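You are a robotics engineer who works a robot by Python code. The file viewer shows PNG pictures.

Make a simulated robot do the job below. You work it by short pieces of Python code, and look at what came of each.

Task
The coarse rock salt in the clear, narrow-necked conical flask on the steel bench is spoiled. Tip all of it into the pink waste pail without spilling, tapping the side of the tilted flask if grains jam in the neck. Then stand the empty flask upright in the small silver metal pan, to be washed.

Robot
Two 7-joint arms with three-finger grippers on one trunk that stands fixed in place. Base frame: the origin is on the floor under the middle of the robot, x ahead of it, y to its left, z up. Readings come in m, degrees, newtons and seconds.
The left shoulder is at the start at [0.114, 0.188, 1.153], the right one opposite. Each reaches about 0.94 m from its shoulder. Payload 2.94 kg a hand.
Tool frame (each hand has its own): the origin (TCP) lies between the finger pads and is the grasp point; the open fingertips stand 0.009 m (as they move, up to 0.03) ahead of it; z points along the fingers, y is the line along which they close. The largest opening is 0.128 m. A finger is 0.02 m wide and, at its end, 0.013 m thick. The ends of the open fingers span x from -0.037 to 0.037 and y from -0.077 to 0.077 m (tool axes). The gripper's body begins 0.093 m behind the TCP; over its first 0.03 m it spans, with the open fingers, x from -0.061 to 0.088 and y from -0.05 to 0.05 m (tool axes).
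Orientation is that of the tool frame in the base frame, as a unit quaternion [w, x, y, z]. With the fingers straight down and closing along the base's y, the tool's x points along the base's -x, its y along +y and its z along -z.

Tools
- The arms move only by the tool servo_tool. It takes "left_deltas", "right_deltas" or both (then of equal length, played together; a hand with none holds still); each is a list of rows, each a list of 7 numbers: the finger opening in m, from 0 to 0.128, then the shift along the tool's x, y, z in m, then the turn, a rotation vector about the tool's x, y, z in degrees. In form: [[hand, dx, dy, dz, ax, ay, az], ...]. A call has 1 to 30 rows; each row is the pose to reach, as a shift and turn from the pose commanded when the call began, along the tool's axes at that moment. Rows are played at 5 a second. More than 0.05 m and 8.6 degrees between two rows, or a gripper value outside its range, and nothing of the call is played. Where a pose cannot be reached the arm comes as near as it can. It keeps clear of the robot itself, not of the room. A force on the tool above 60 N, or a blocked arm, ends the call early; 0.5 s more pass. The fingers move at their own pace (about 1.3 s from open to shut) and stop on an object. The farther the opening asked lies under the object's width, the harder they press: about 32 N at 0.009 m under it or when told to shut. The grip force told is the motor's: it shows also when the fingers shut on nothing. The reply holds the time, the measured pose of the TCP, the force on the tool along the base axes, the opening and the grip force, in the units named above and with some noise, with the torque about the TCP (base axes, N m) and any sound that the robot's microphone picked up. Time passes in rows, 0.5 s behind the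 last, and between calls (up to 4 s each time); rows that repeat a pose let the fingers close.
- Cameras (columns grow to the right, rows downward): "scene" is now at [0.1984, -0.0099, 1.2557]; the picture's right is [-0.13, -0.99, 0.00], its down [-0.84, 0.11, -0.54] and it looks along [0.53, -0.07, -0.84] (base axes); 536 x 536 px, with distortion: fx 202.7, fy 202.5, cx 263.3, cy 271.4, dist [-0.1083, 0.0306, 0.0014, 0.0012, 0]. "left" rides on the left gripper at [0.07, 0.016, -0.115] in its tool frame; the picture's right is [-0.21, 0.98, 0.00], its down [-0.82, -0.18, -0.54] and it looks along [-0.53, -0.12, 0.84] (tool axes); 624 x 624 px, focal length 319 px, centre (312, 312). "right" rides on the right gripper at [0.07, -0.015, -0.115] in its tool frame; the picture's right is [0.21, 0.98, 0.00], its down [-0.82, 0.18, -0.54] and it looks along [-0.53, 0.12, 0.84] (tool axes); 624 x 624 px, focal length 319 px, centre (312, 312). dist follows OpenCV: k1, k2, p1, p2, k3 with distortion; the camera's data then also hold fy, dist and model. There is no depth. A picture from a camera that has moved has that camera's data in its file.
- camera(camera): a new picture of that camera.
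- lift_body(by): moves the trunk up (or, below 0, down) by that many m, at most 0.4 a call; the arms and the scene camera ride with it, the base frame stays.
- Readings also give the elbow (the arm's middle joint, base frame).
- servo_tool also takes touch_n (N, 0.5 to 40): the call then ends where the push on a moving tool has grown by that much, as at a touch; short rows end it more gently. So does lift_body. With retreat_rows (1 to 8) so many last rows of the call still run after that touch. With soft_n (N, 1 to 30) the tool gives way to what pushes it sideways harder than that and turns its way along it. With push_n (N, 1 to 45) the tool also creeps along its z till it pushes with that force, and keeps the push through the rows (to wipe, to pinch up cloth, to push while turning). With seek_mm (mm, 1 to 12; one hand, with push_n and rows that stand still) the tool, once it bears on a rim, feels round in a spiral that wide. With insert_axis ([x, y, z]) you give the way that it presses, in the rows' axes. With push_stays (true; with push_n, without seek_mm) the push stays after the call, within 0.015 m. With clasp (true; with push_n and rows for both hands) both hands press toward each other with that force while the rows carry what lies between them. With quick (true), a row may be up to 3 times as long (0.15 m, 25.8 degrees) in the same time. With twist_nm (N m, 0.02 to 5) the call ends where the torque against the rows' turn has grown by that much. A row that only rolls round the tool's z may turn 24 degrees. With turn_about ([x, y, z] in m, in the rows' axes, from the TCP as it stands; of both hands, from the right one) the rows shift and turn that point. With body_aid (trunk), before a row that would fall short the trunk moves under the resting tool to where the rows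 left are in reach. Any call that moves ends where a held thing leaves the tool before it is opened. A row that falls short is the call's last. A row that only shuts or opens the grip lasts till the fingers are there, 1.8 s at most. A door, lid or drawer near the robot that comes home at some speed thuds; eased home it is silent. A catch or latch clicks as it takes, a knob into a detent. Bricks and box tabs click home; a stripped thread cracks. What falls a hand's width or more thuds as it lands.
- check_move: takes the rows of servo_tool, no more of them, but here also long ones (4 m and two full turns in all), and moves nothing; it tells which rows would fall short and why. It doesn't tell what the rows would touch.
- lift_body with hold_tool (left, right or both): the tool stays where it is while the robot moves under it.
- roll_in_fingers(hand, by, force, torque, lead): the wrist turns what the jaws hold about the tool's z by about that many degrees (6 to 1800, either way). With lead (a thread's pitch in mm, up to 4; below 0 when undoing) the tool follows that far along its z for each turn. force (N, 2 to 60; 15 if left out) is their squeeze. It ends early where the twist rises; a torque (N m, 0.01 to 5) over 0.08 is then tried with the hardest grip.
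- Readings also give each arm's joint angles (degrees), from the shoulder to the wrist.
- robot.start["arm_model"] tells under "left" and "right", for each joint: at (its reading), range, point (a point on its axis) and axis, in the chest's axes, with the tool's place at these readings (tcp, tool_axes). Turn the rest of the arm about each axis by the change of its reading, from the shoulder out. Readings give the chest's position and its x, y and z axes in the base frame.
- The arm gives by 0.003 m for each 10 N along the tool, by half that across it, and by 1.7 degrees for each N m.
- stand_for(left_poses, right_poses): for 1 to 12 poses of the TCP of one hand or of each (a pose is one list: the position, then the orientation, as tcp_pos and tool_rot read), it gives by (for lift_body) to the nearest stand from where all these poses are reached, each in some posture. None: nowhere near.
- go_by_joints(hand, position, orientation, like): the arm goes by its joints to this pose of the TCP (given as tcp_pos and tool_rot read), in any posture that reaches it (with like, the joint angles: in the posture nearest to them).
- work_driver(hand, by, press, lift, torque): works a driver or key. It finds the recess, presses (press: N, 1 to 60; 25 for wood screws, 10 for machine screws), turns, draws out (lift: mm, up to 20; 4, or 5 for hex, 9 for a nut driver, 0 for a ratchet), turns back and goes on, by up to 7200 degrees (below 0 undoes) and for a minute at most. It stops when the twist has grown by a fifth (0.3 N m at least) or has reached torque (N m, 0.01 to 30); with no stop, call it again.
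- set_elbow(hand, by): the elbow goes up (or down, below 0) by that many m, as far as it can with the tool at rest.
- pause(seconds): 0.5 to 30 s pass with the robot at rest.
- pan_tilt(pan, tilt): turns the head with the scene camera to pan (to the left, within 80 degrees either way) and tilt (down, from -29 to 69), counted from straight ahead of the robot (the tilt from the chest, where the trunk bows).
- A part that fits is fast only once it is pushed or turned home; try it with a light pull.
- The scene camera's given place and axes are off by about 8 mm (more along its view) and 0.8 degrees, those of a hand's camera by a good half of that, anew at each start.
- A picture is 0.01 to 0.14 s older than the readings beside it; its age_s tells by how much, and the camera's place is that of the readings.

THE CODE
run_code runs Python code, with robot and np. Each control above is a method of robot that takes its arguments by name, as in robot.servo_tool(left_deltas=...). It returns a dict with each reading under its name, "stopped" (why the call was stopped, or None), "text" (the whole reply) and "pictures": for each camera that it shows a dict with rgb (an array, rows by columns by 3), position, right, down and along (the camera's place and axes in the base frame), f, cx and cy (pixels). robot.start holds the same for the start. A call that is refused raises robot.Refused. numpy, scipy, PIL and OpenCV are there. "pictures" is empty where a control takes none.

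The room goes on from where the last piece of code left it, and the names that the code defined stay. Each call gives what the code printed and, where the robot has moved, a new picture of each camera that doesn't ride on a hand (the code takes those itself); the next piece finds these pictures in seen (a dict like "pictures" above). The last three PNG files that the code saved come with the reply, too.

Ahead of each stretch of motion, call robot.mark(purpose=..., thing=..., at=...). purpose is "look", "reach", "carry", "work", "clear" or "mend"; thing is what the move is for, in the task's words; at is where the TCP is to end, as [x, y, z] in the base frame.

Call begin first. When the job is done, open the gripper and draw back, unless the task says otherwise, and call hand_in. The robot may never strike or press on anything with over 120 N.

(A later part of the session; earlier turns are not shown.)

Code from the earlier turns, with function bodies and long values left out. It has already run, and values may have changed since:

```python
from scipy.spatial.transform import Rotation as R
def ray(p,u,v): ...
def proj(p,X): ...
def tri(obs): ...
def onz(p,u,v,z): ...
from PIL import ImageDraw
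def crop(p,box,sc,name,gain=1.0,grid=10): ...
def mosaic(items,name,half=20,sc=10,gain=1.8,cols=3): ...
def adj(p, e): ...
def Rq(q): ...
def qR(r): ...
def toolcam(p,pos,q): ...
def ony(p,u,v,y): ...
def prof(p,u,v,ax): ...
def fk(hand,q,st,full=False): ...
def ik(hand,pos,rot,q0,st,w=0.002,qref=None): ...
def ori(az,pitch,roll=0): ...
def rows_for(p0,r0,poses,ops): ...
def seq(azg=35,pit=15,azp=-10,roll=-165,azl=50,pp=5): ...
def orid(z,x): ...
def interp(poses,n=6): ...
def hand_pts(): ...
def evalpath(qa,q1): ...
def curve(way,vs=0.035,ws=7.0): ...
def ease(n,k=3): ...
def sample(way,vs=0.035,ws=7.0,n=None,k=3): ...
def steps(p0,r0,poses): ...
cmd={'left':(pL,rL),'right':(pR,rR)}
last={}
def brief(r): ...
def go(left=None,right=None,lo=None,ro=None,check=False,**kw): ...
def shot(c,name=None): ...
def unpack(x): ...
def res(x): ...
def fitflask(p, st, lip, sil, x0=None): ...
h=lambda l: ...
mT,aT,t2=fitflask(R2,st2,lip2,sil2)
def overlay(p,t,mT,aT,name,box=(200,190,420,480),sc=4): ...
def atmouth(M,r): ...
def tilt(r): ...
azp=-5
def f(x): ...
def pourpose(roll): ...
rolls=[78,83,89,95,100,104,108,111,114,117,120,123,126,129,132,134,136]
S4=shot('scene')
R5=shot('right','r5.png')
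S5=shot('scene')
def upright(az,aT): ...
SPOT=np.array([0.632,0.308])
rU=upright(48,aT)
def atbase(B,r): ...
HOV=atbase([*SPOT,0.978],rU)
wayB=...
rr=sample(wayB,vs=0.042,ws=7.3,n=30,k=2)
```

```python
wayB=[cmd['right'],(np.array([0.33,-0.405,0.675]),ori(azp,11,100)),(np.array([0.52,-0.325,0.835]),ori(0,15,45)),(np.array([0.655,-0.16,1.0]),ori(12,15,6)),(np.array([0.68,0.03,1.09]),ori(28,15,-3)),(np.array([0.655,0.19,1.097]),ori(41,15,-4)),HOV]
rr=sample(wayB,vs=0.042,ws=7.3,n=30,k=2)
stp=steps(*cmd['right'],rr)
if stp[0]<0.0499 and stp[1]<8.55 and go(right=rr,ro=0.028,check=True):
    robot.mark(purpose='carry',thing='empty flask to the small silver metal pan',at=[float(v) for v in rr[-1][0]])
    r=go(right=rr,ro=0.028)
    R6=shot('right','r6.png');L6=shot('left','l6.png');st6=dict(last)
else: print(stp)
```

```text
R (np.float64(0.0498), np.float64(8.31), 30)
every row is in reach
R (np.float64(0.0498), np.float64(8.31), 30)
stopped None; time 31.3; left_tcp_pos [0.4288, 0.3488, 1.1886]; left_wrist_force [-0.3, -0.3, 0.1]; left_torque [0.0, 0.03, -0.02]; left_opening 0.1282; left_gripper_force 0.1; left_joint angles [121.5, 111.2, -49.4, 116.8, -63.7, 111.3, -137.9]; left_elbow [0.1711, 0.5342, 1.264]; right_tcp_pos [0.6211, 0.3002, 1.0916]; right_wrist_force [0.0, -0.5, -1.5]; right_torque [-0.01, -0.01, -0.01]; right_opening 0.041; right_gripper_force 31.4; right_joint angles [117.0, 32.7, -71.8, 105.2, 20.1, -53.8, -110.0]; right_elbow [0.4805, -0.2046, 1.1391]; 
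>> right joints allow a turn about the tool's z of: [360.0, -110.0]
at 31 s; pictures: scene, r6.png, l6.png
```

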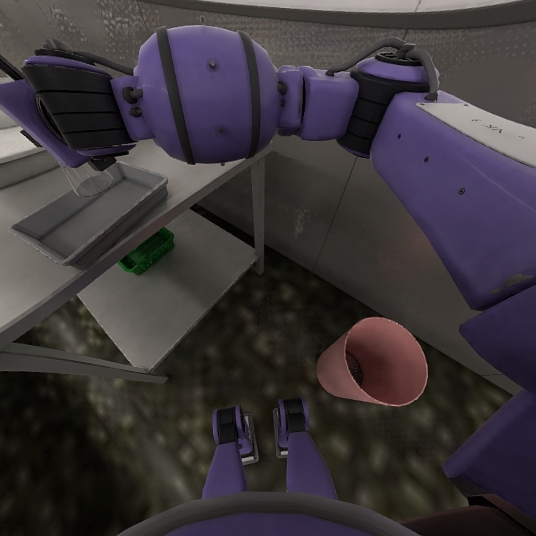

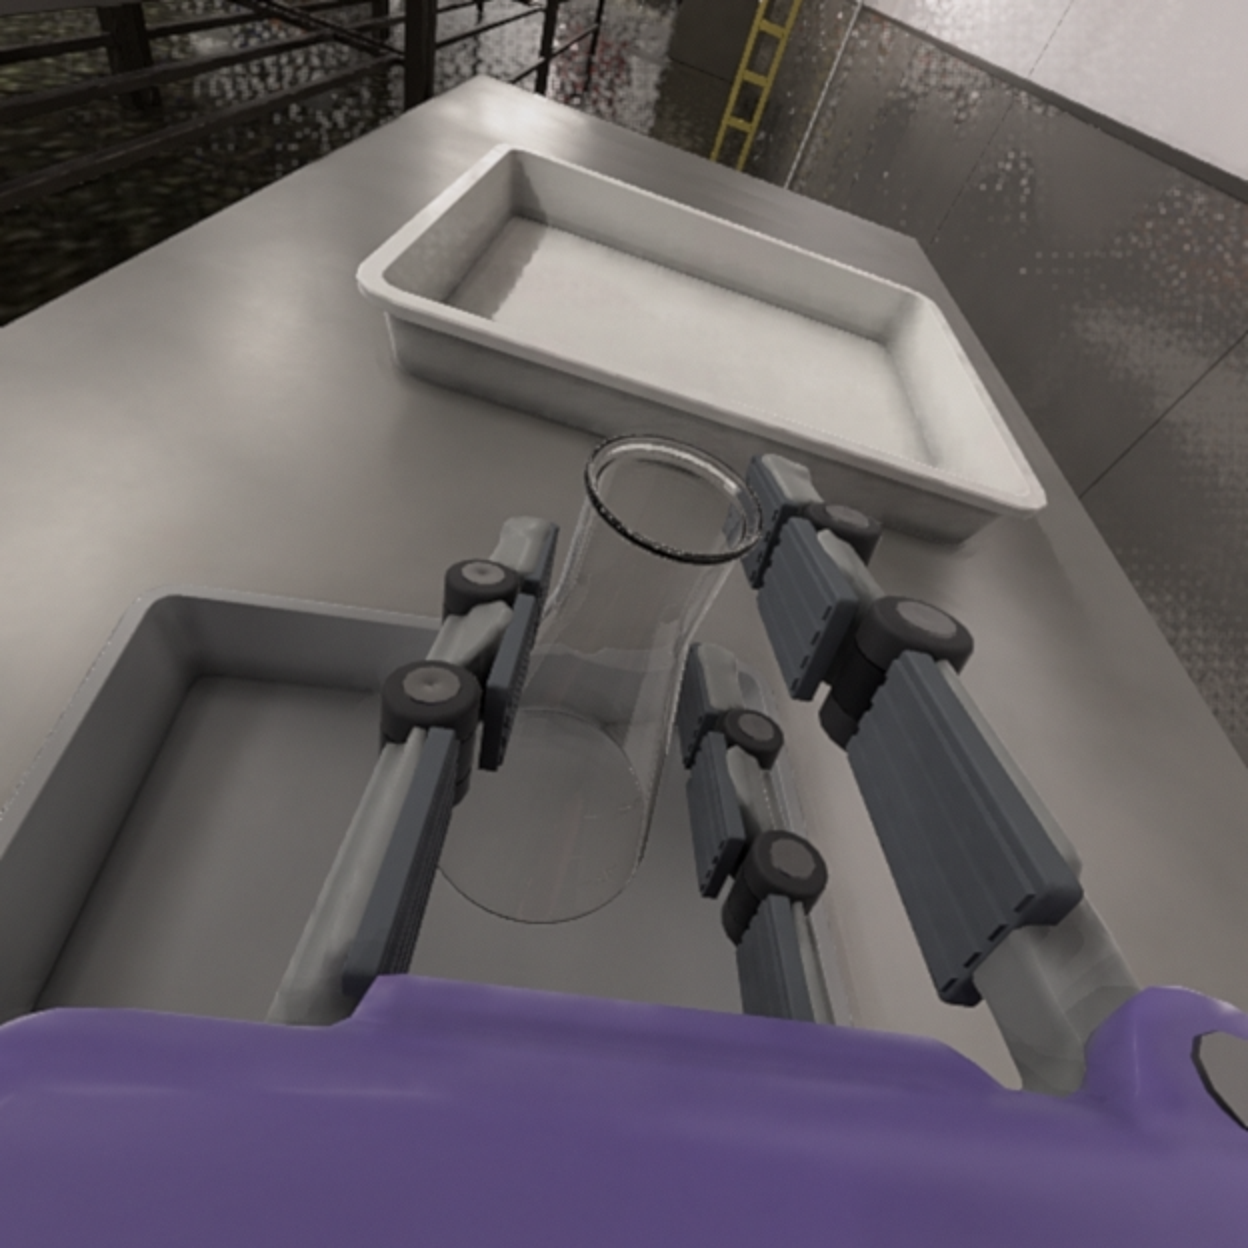

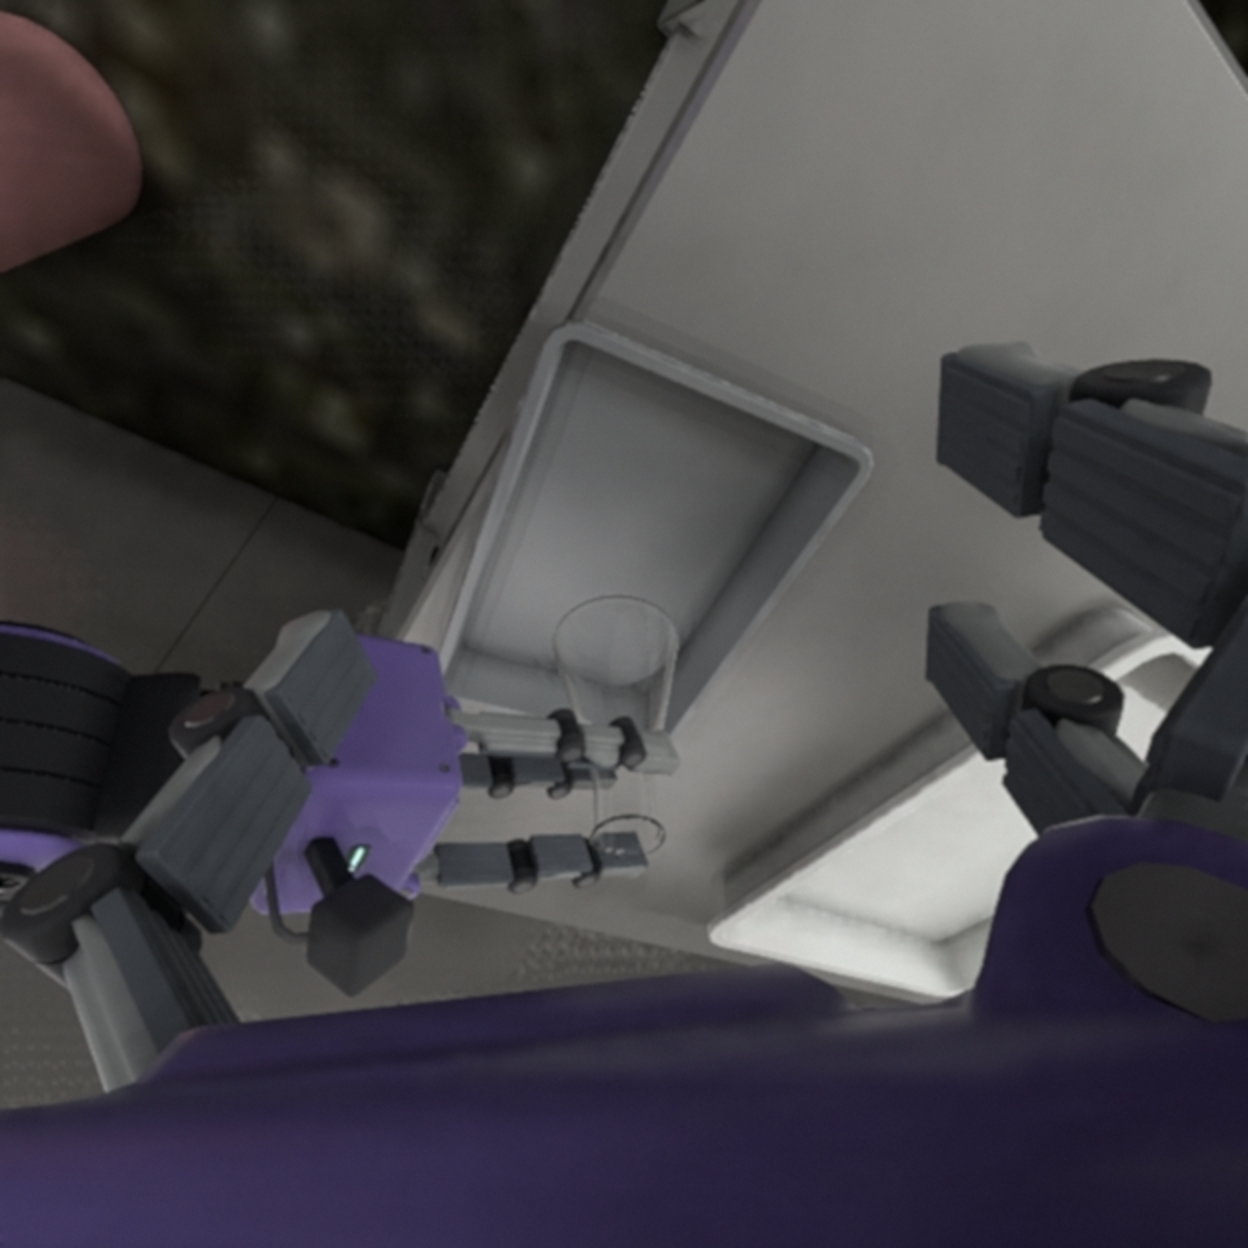

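```python
m_=tri([(R6,335.8,249.5),(L6,313.8,417)]);b_=tri([(R6,269.5,407),(L6,307.8,320.5)])
print(m_,b_);a_=m_[0]-b_[0];print(a_/np.linalg.norm(a_),np.linalg.norm(a_))
pm=np.array(st6['right_tcp_pos']);rm=Rq(st6['right_tool_rot']);print(pm+rm.apply(mT),pm+rm.apply(mT-0.1445*aT))
im=crop(L6,(200,140,460,460),4,None,1.3,20);d=ImageDraw.Draw(im)
for z,col,rad_,c_ in[(0.903,'red',0.042,SPOT),(0.978+0.006,'cyan',0.042,SPOT),(0.978+0.1445,'cyan',0.0188,SPOT)]:
    for an in np.linspace(0,6.28,40):
        u,v=proj(L6,[c_[0]+rad_*np.cos(an),c_[1]+rad_*np.sin(an),z])[0];x,y=(u-200+.5)*4,(v-140+.5)*4;d.ellipse([x-1.5,y-1.5,x+1.5,y+1.5],fill=col)
im.save('a.png')
```

```text
(array([0.6315, 0.31  , 1.119 ]), [0.0005, 0.0005]) (array([0.6295, 0.3091, 0.9736]), [0.0026, 0.0026])
[0.01375359 0.00618912 0.99988626] 0.14541653963700277
[0.62997271 0.30761175 1.12258929] [0.63017431 0.30866322 0.97809325]
at 31 s; pictures: a.png
```

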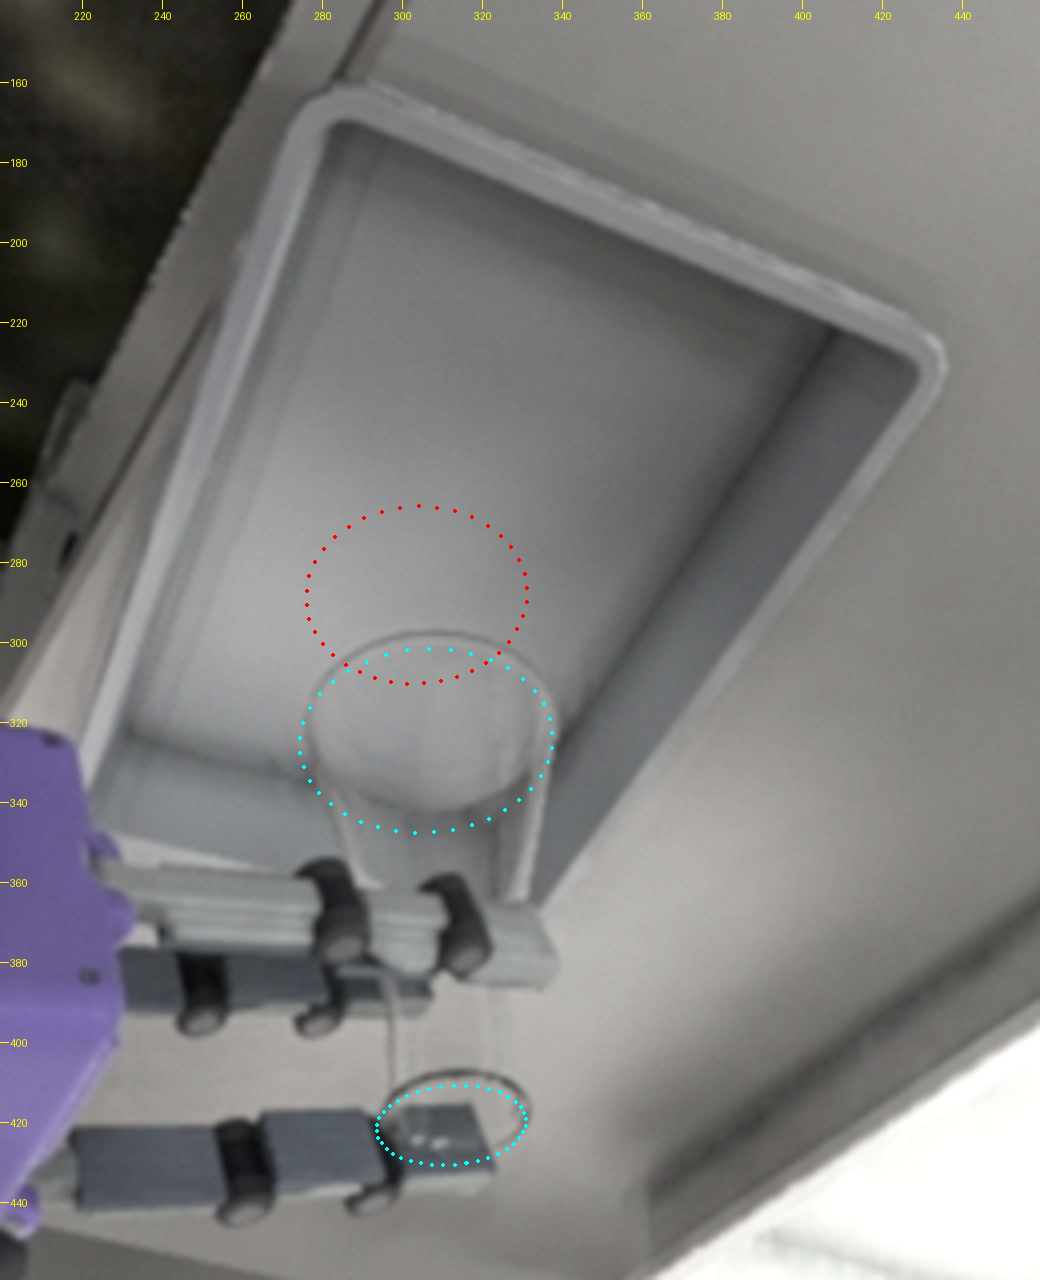

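```python
LOW=atbase([*SPOT,0.915],rU);END=atbase([*SPOT,0.895],rU)
robot.mark(purpose='carry',thing='empty flask into the small silver metal pan',at=[float(v) for v in atbase([*SPOT,0.904],rU)[0]])
r=go(right=sample([cmd['right'],LOW],vs=0.02,k=2),ro=0.028)
if r['stopped'] is None and r['right_wrist_force'][2]<0.5:
    r=go(right=[(LOW[0]-[0,0,0.0018*(i+1)],rU) for i in range(12)],ro=0.028,touch_n=2.5)
R7=shot('right','r7.png');L7=shot('left');crop(L7,(100,140,460,460),3,'l7.png',1.3,20)
```

```text
R (np.float64(0.0158), np.float64(0.0), 6)
stopped None; time 32.7; left_tcp_pos [0.4289, 0.3488, 1.1885]; left_wrist_force [-0.8, 0.1, -0.4]; left_torque [0.02, -0.01, 0.01]; left_opening 0.1282; left_gripper_force 0.2; left_joint angles [121.5, 111.2, -49.4, 116.8, -63.7, 111.3, -137.9]; left_elbow [0.1711, 0.5342, 1.264]; right_tcp_pos [0.623, 0.3006, 1.0284]; right_wrist_force [-0.4, -0.1, -1.0]; right_torque [0.02, -0.01, -0.01]; right_opening 0.041; right_gripper_force 31.0; right_joint angles [110.9, 30.8, -74.4, 103.9, 12.2, -52.1, -108.0]; right_elbow [0.4756, -0.204, 1.0954]; 
>> right joints allow a turn about the tool's z of: [190.0, -130.0]
R (np.float64(0.0018), np.float64(0.0), 12)
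NOT AT AIM right [0.6216 0.301  1.017 ] [0.62307503 0.3003736  1.00697787]
stopped stopped in row 8 (right hand): the force on the tool changed by as much as was asked; the commanded pose now lies on the row's line, as far along as the tool got; time 34.9; left_tcp_pos [0.4286, 0.3487, 1.1886]; left_wrist_force [-0.5, 0.0, 0.5]; left_torque [0.02, 0.02, -0.02]; left_opening 0.1282; left_gripper_force 0.1; left_joint angles [121.5, 111.2, -49.4, 116.8, -63.7, 111.3, -137.9]; left_elbow [0.1711, 0.5342, 1.264]; right_tcp_pos [0.6216, 0.301, 1.017]; right_wrist_force [-0.3, -0.8, 0.4]; right_torque [0.03, -0.04, -0.02]; right_opening 0.041; right_gripper_force 30.5; right_joint angles [109.8, 30.5, -74.7, 103.7, 10.2, -51.8, -107.5]; right_elbow [0.4757, -0.2033, 1.0849]; 
>> right joints allow a turn about the tool's z of: [190.0, -130.0]
>> stopped in row 8 (right hand): the force on the tool changed by as much as was asked; the commanded pose now lies on the row's line, as far along as the tool got
at 35 s; pictures: scene, r7.png, l7.png
```

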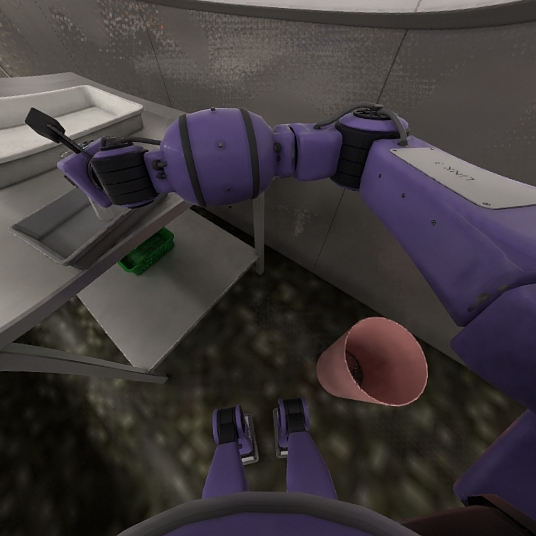

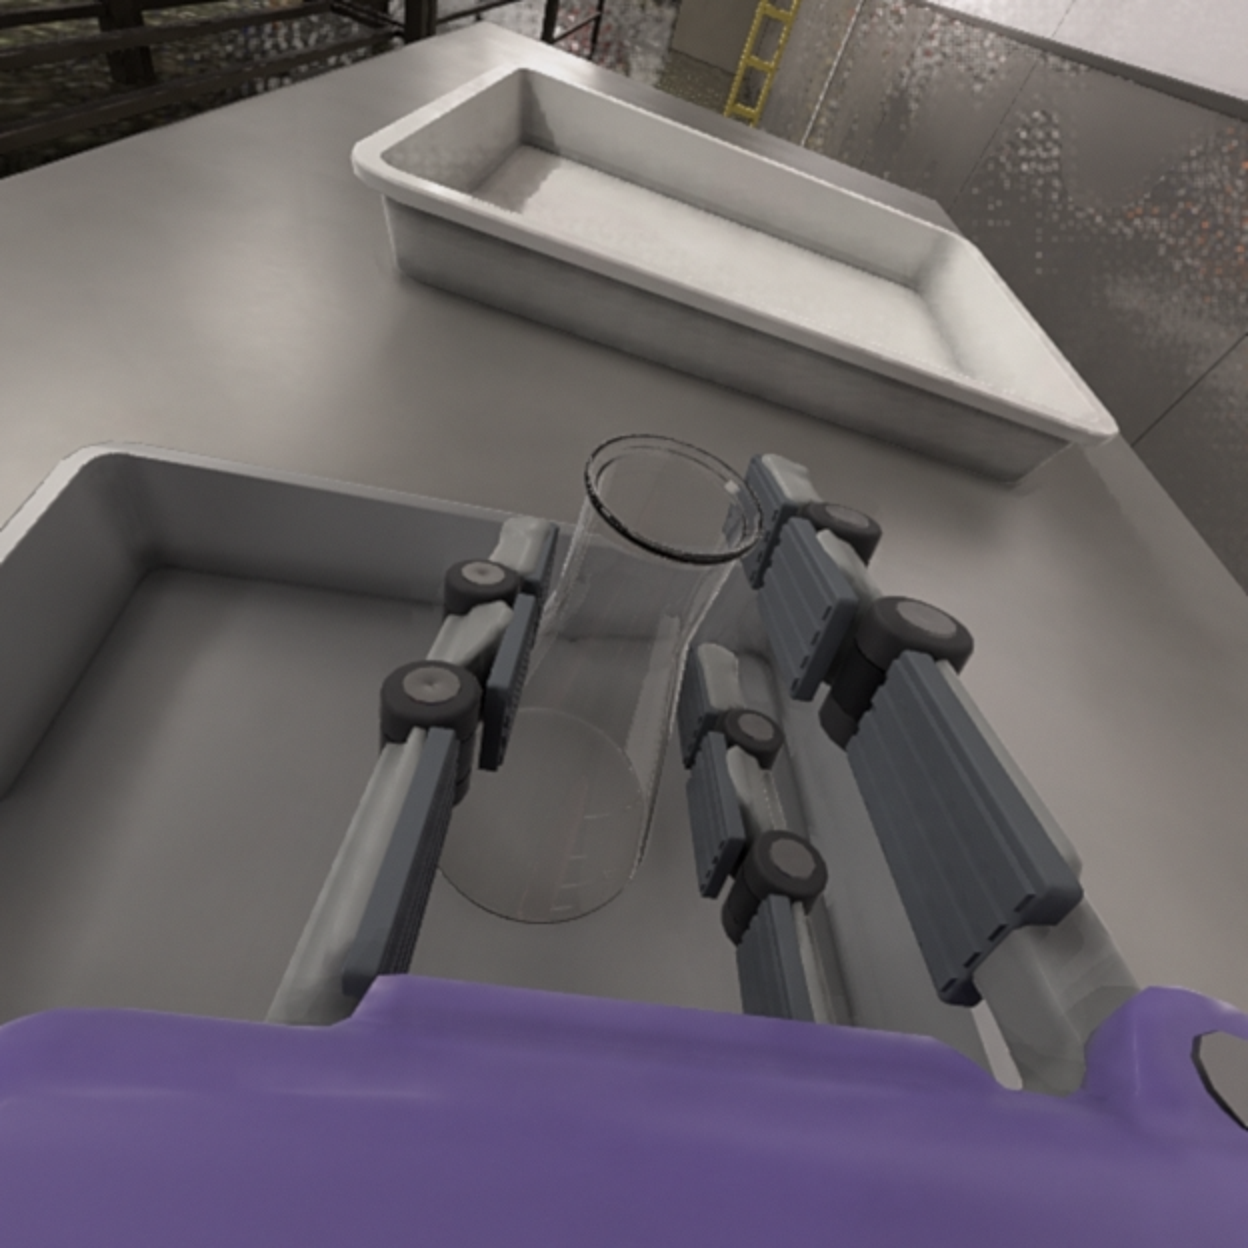

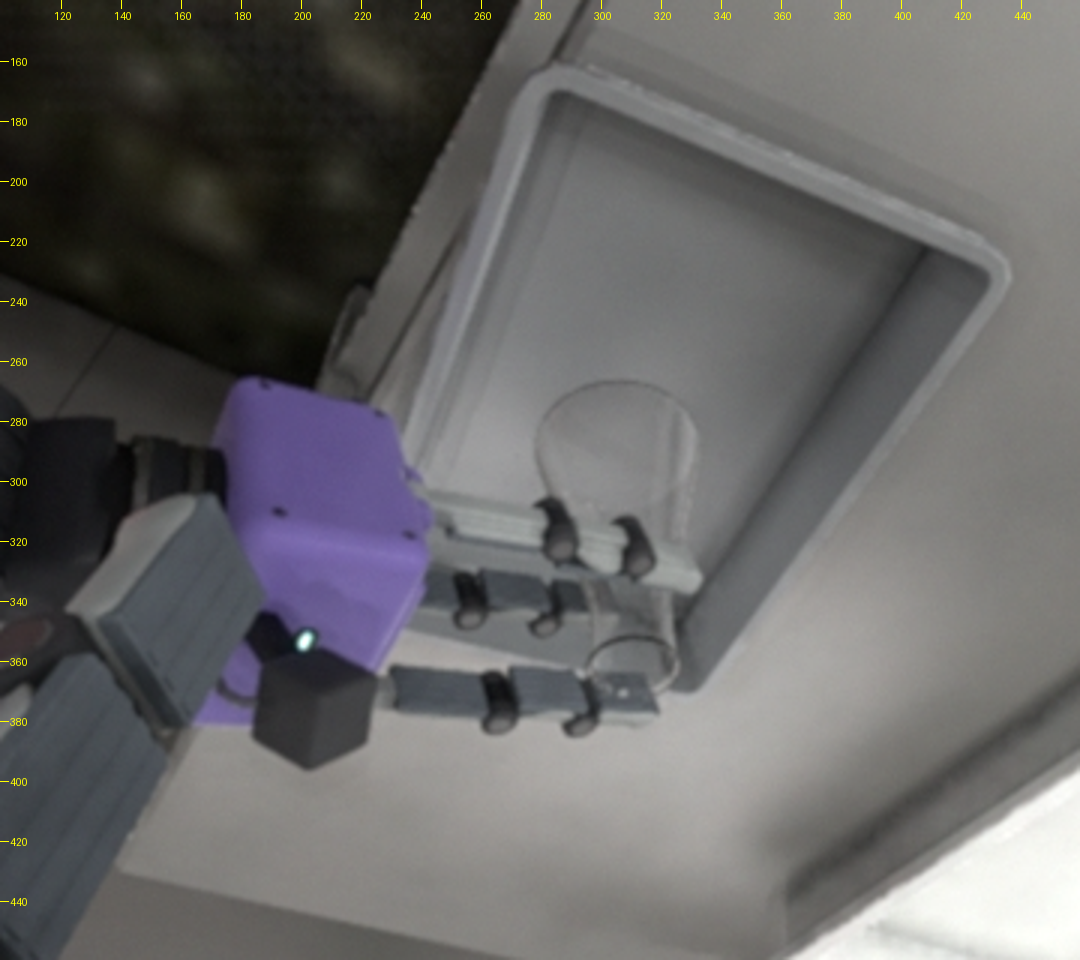

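```python
p0,r0=cmd['right'];z0=r0.apply([0,0,1])
OUT=(p0-0.11*z0+[0.025,-0.045,0.03],R.from_euler('z',-6,degrees=True)*r0)
mv=sample([(p0,r0),(p0-0.06*z0+[0,0,0.004],r0),OUT],vs=0.025,k=2)
rr=[(p0,r0)]*2+mv;ops=[0.055,0.085]+list(np.linspace(0.09,0.11,len(mv)))
if go(right=rr,ro=ops,check=True):
    robot.mark(purpose='clear',thing='empty flask in the small silver metal pan',at=[float(v) for v in OUT[0]])
    r=go(right=rr,ro=ops)
R8=shot('right','r8.png');L8=shot('left','l8.png');S8=shot('scene');crop(S8,(270,270,490,470),5,'s8.png',1.9,20)
```

```text
R (np.float64(0.0223), np.float64(1.71), 11)
every row is in reach
R (np.float64(0.0223), np.float64(1.71), 11)
stopped None; time 38.2; left_tcp_pos [0.4287, 0.3488, 1.1886]; left_wrist_force [0.2, 0.3, 0.5]; left_torque [0.03, -0.03, 0.02]; left_opening 0.1282; left_gripper_force 0.1; left_joint angles [121.5, 111.2, -49.4, 116.8, -63.7, 111.3, -137.9]; left_elbow [0.1701, 0.536, 1.2597]; right_tcp_pos [0.5761, 0.1758, 1.0768]; right_wrist_force [0.0, 1.0, 0.0]; right_torque [0.0, -0.01, 0.0]; right_opening 0.1099; right_gripper_force 0.0; right_joint angles [110.4, 47.6, -69.9, 128.5, 16.5, -66.3, -105.1]; right_elbow [0.4611, -0.3053, 1.1233]; 
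>> right joints allow a turn about the tool's z of: [220.0, -120.0]
at 38 s; pictures: scene, r8.png, l8.png, s8.png
```

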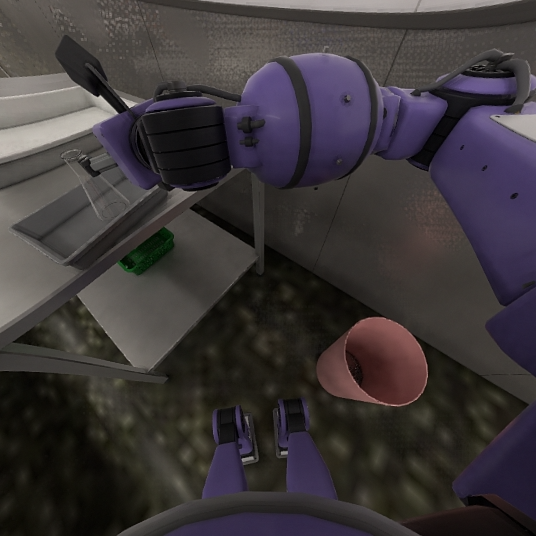

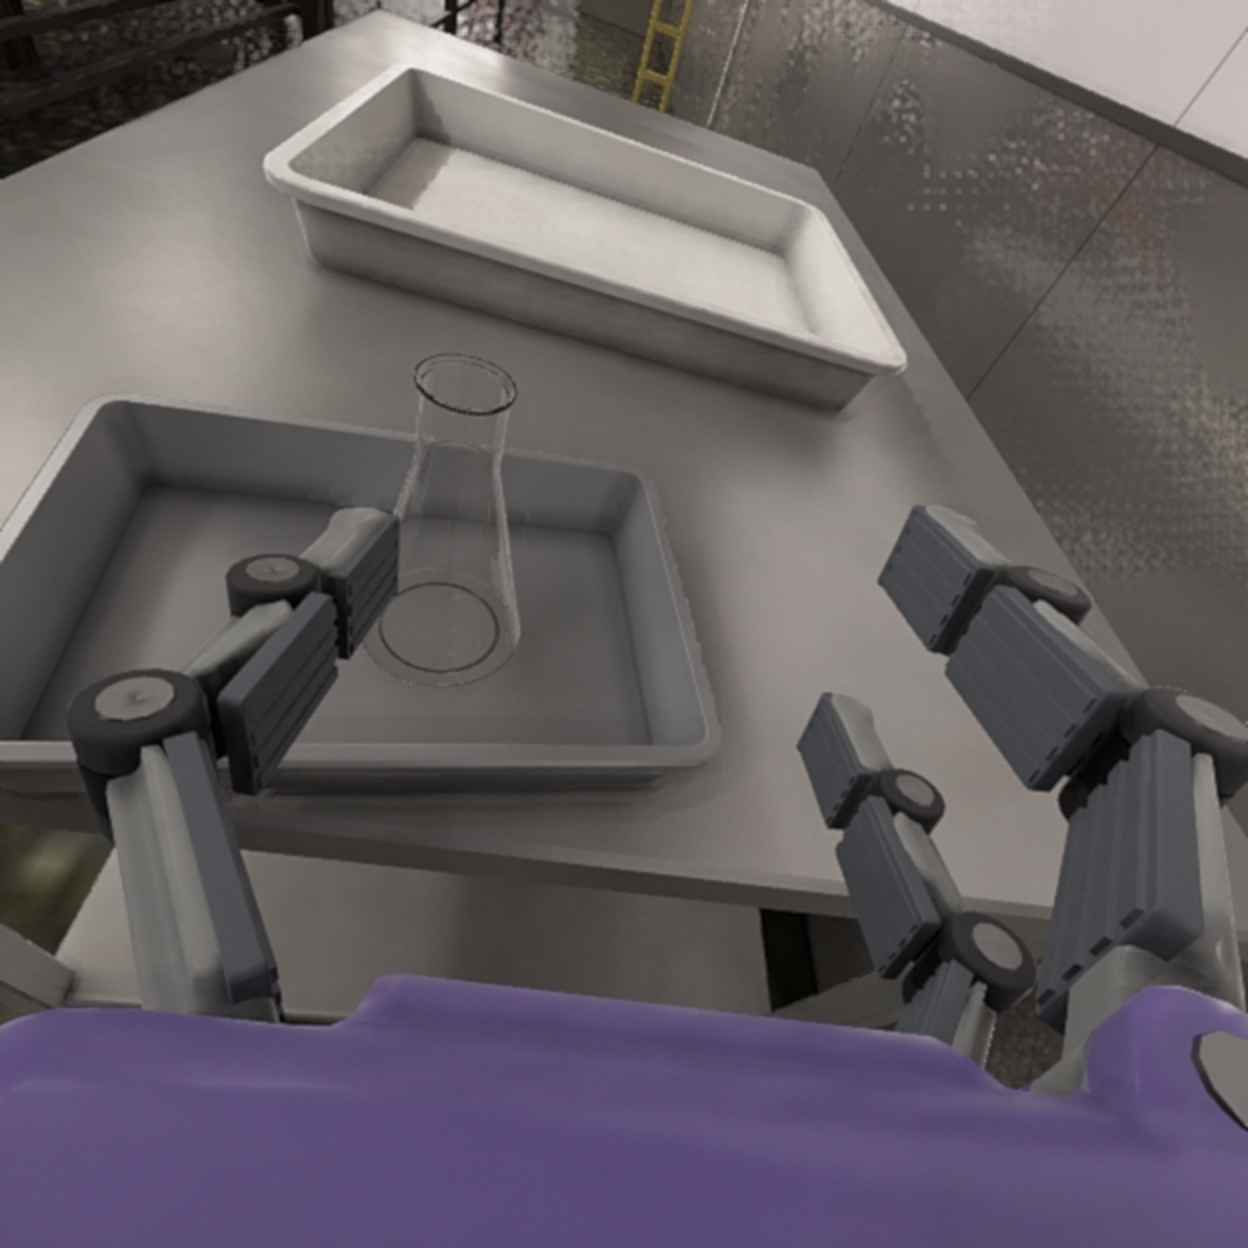

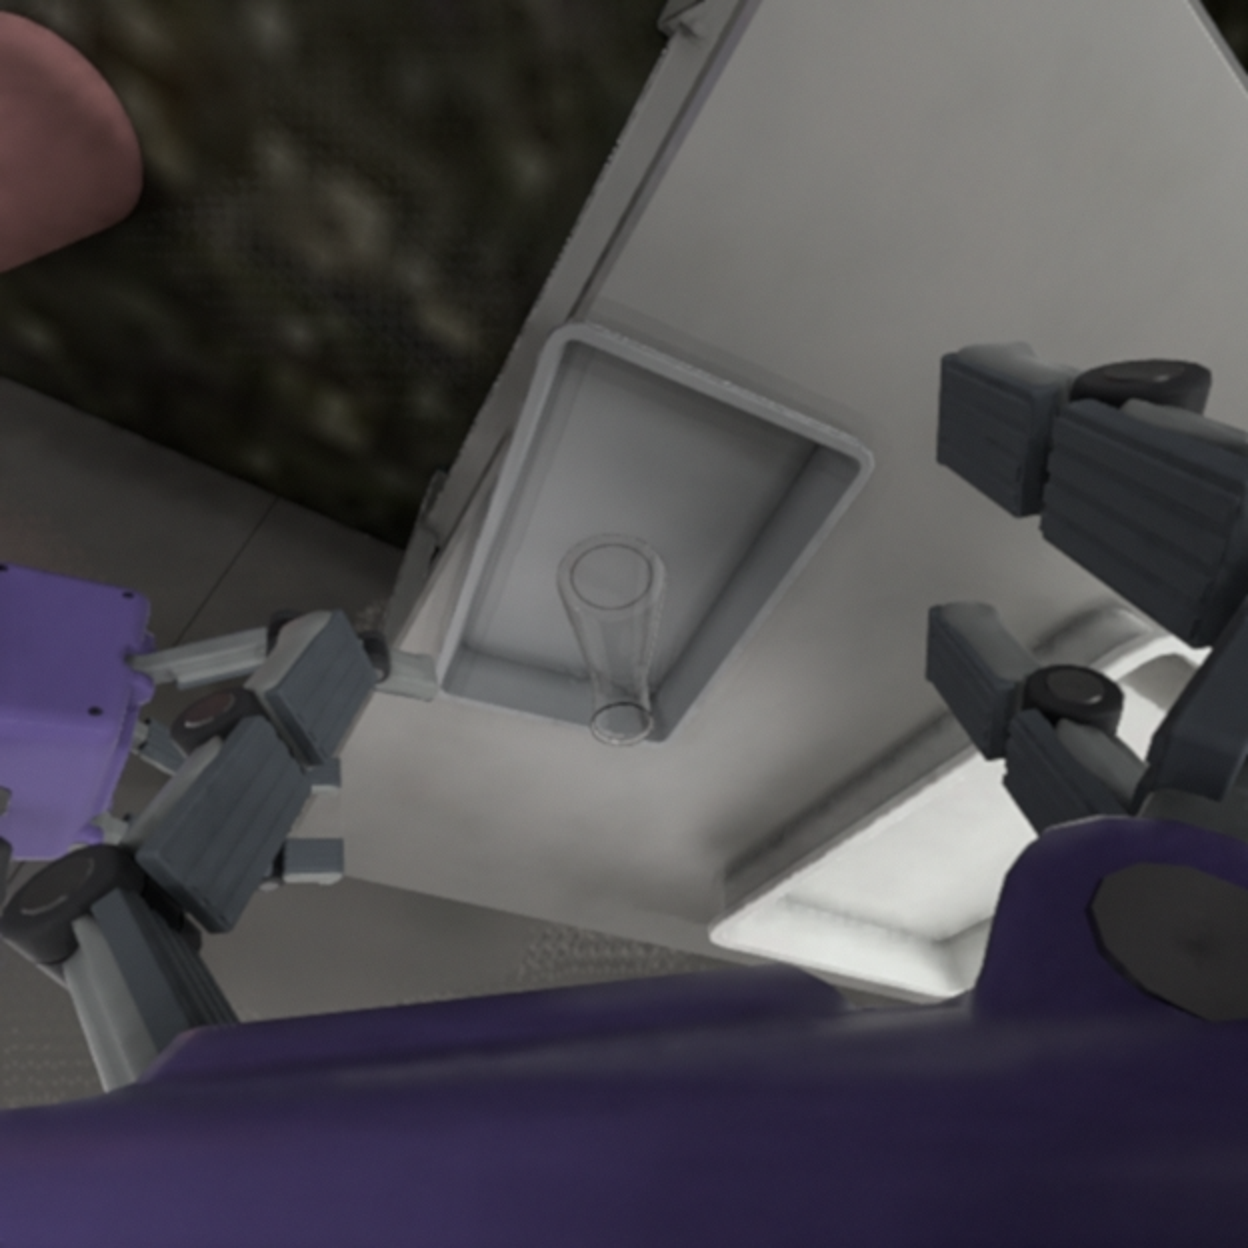

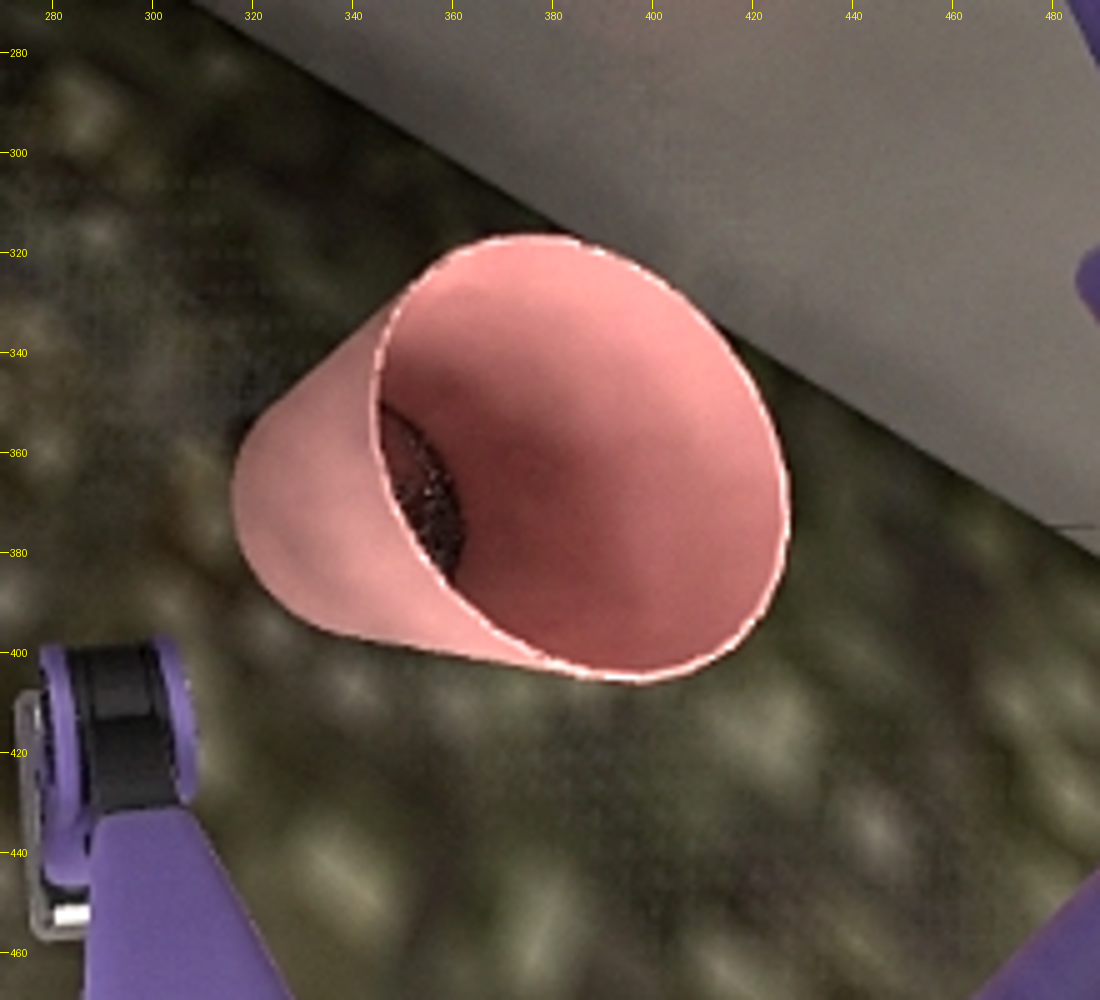

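Request:
hand_in()

```text
Handed in.
```

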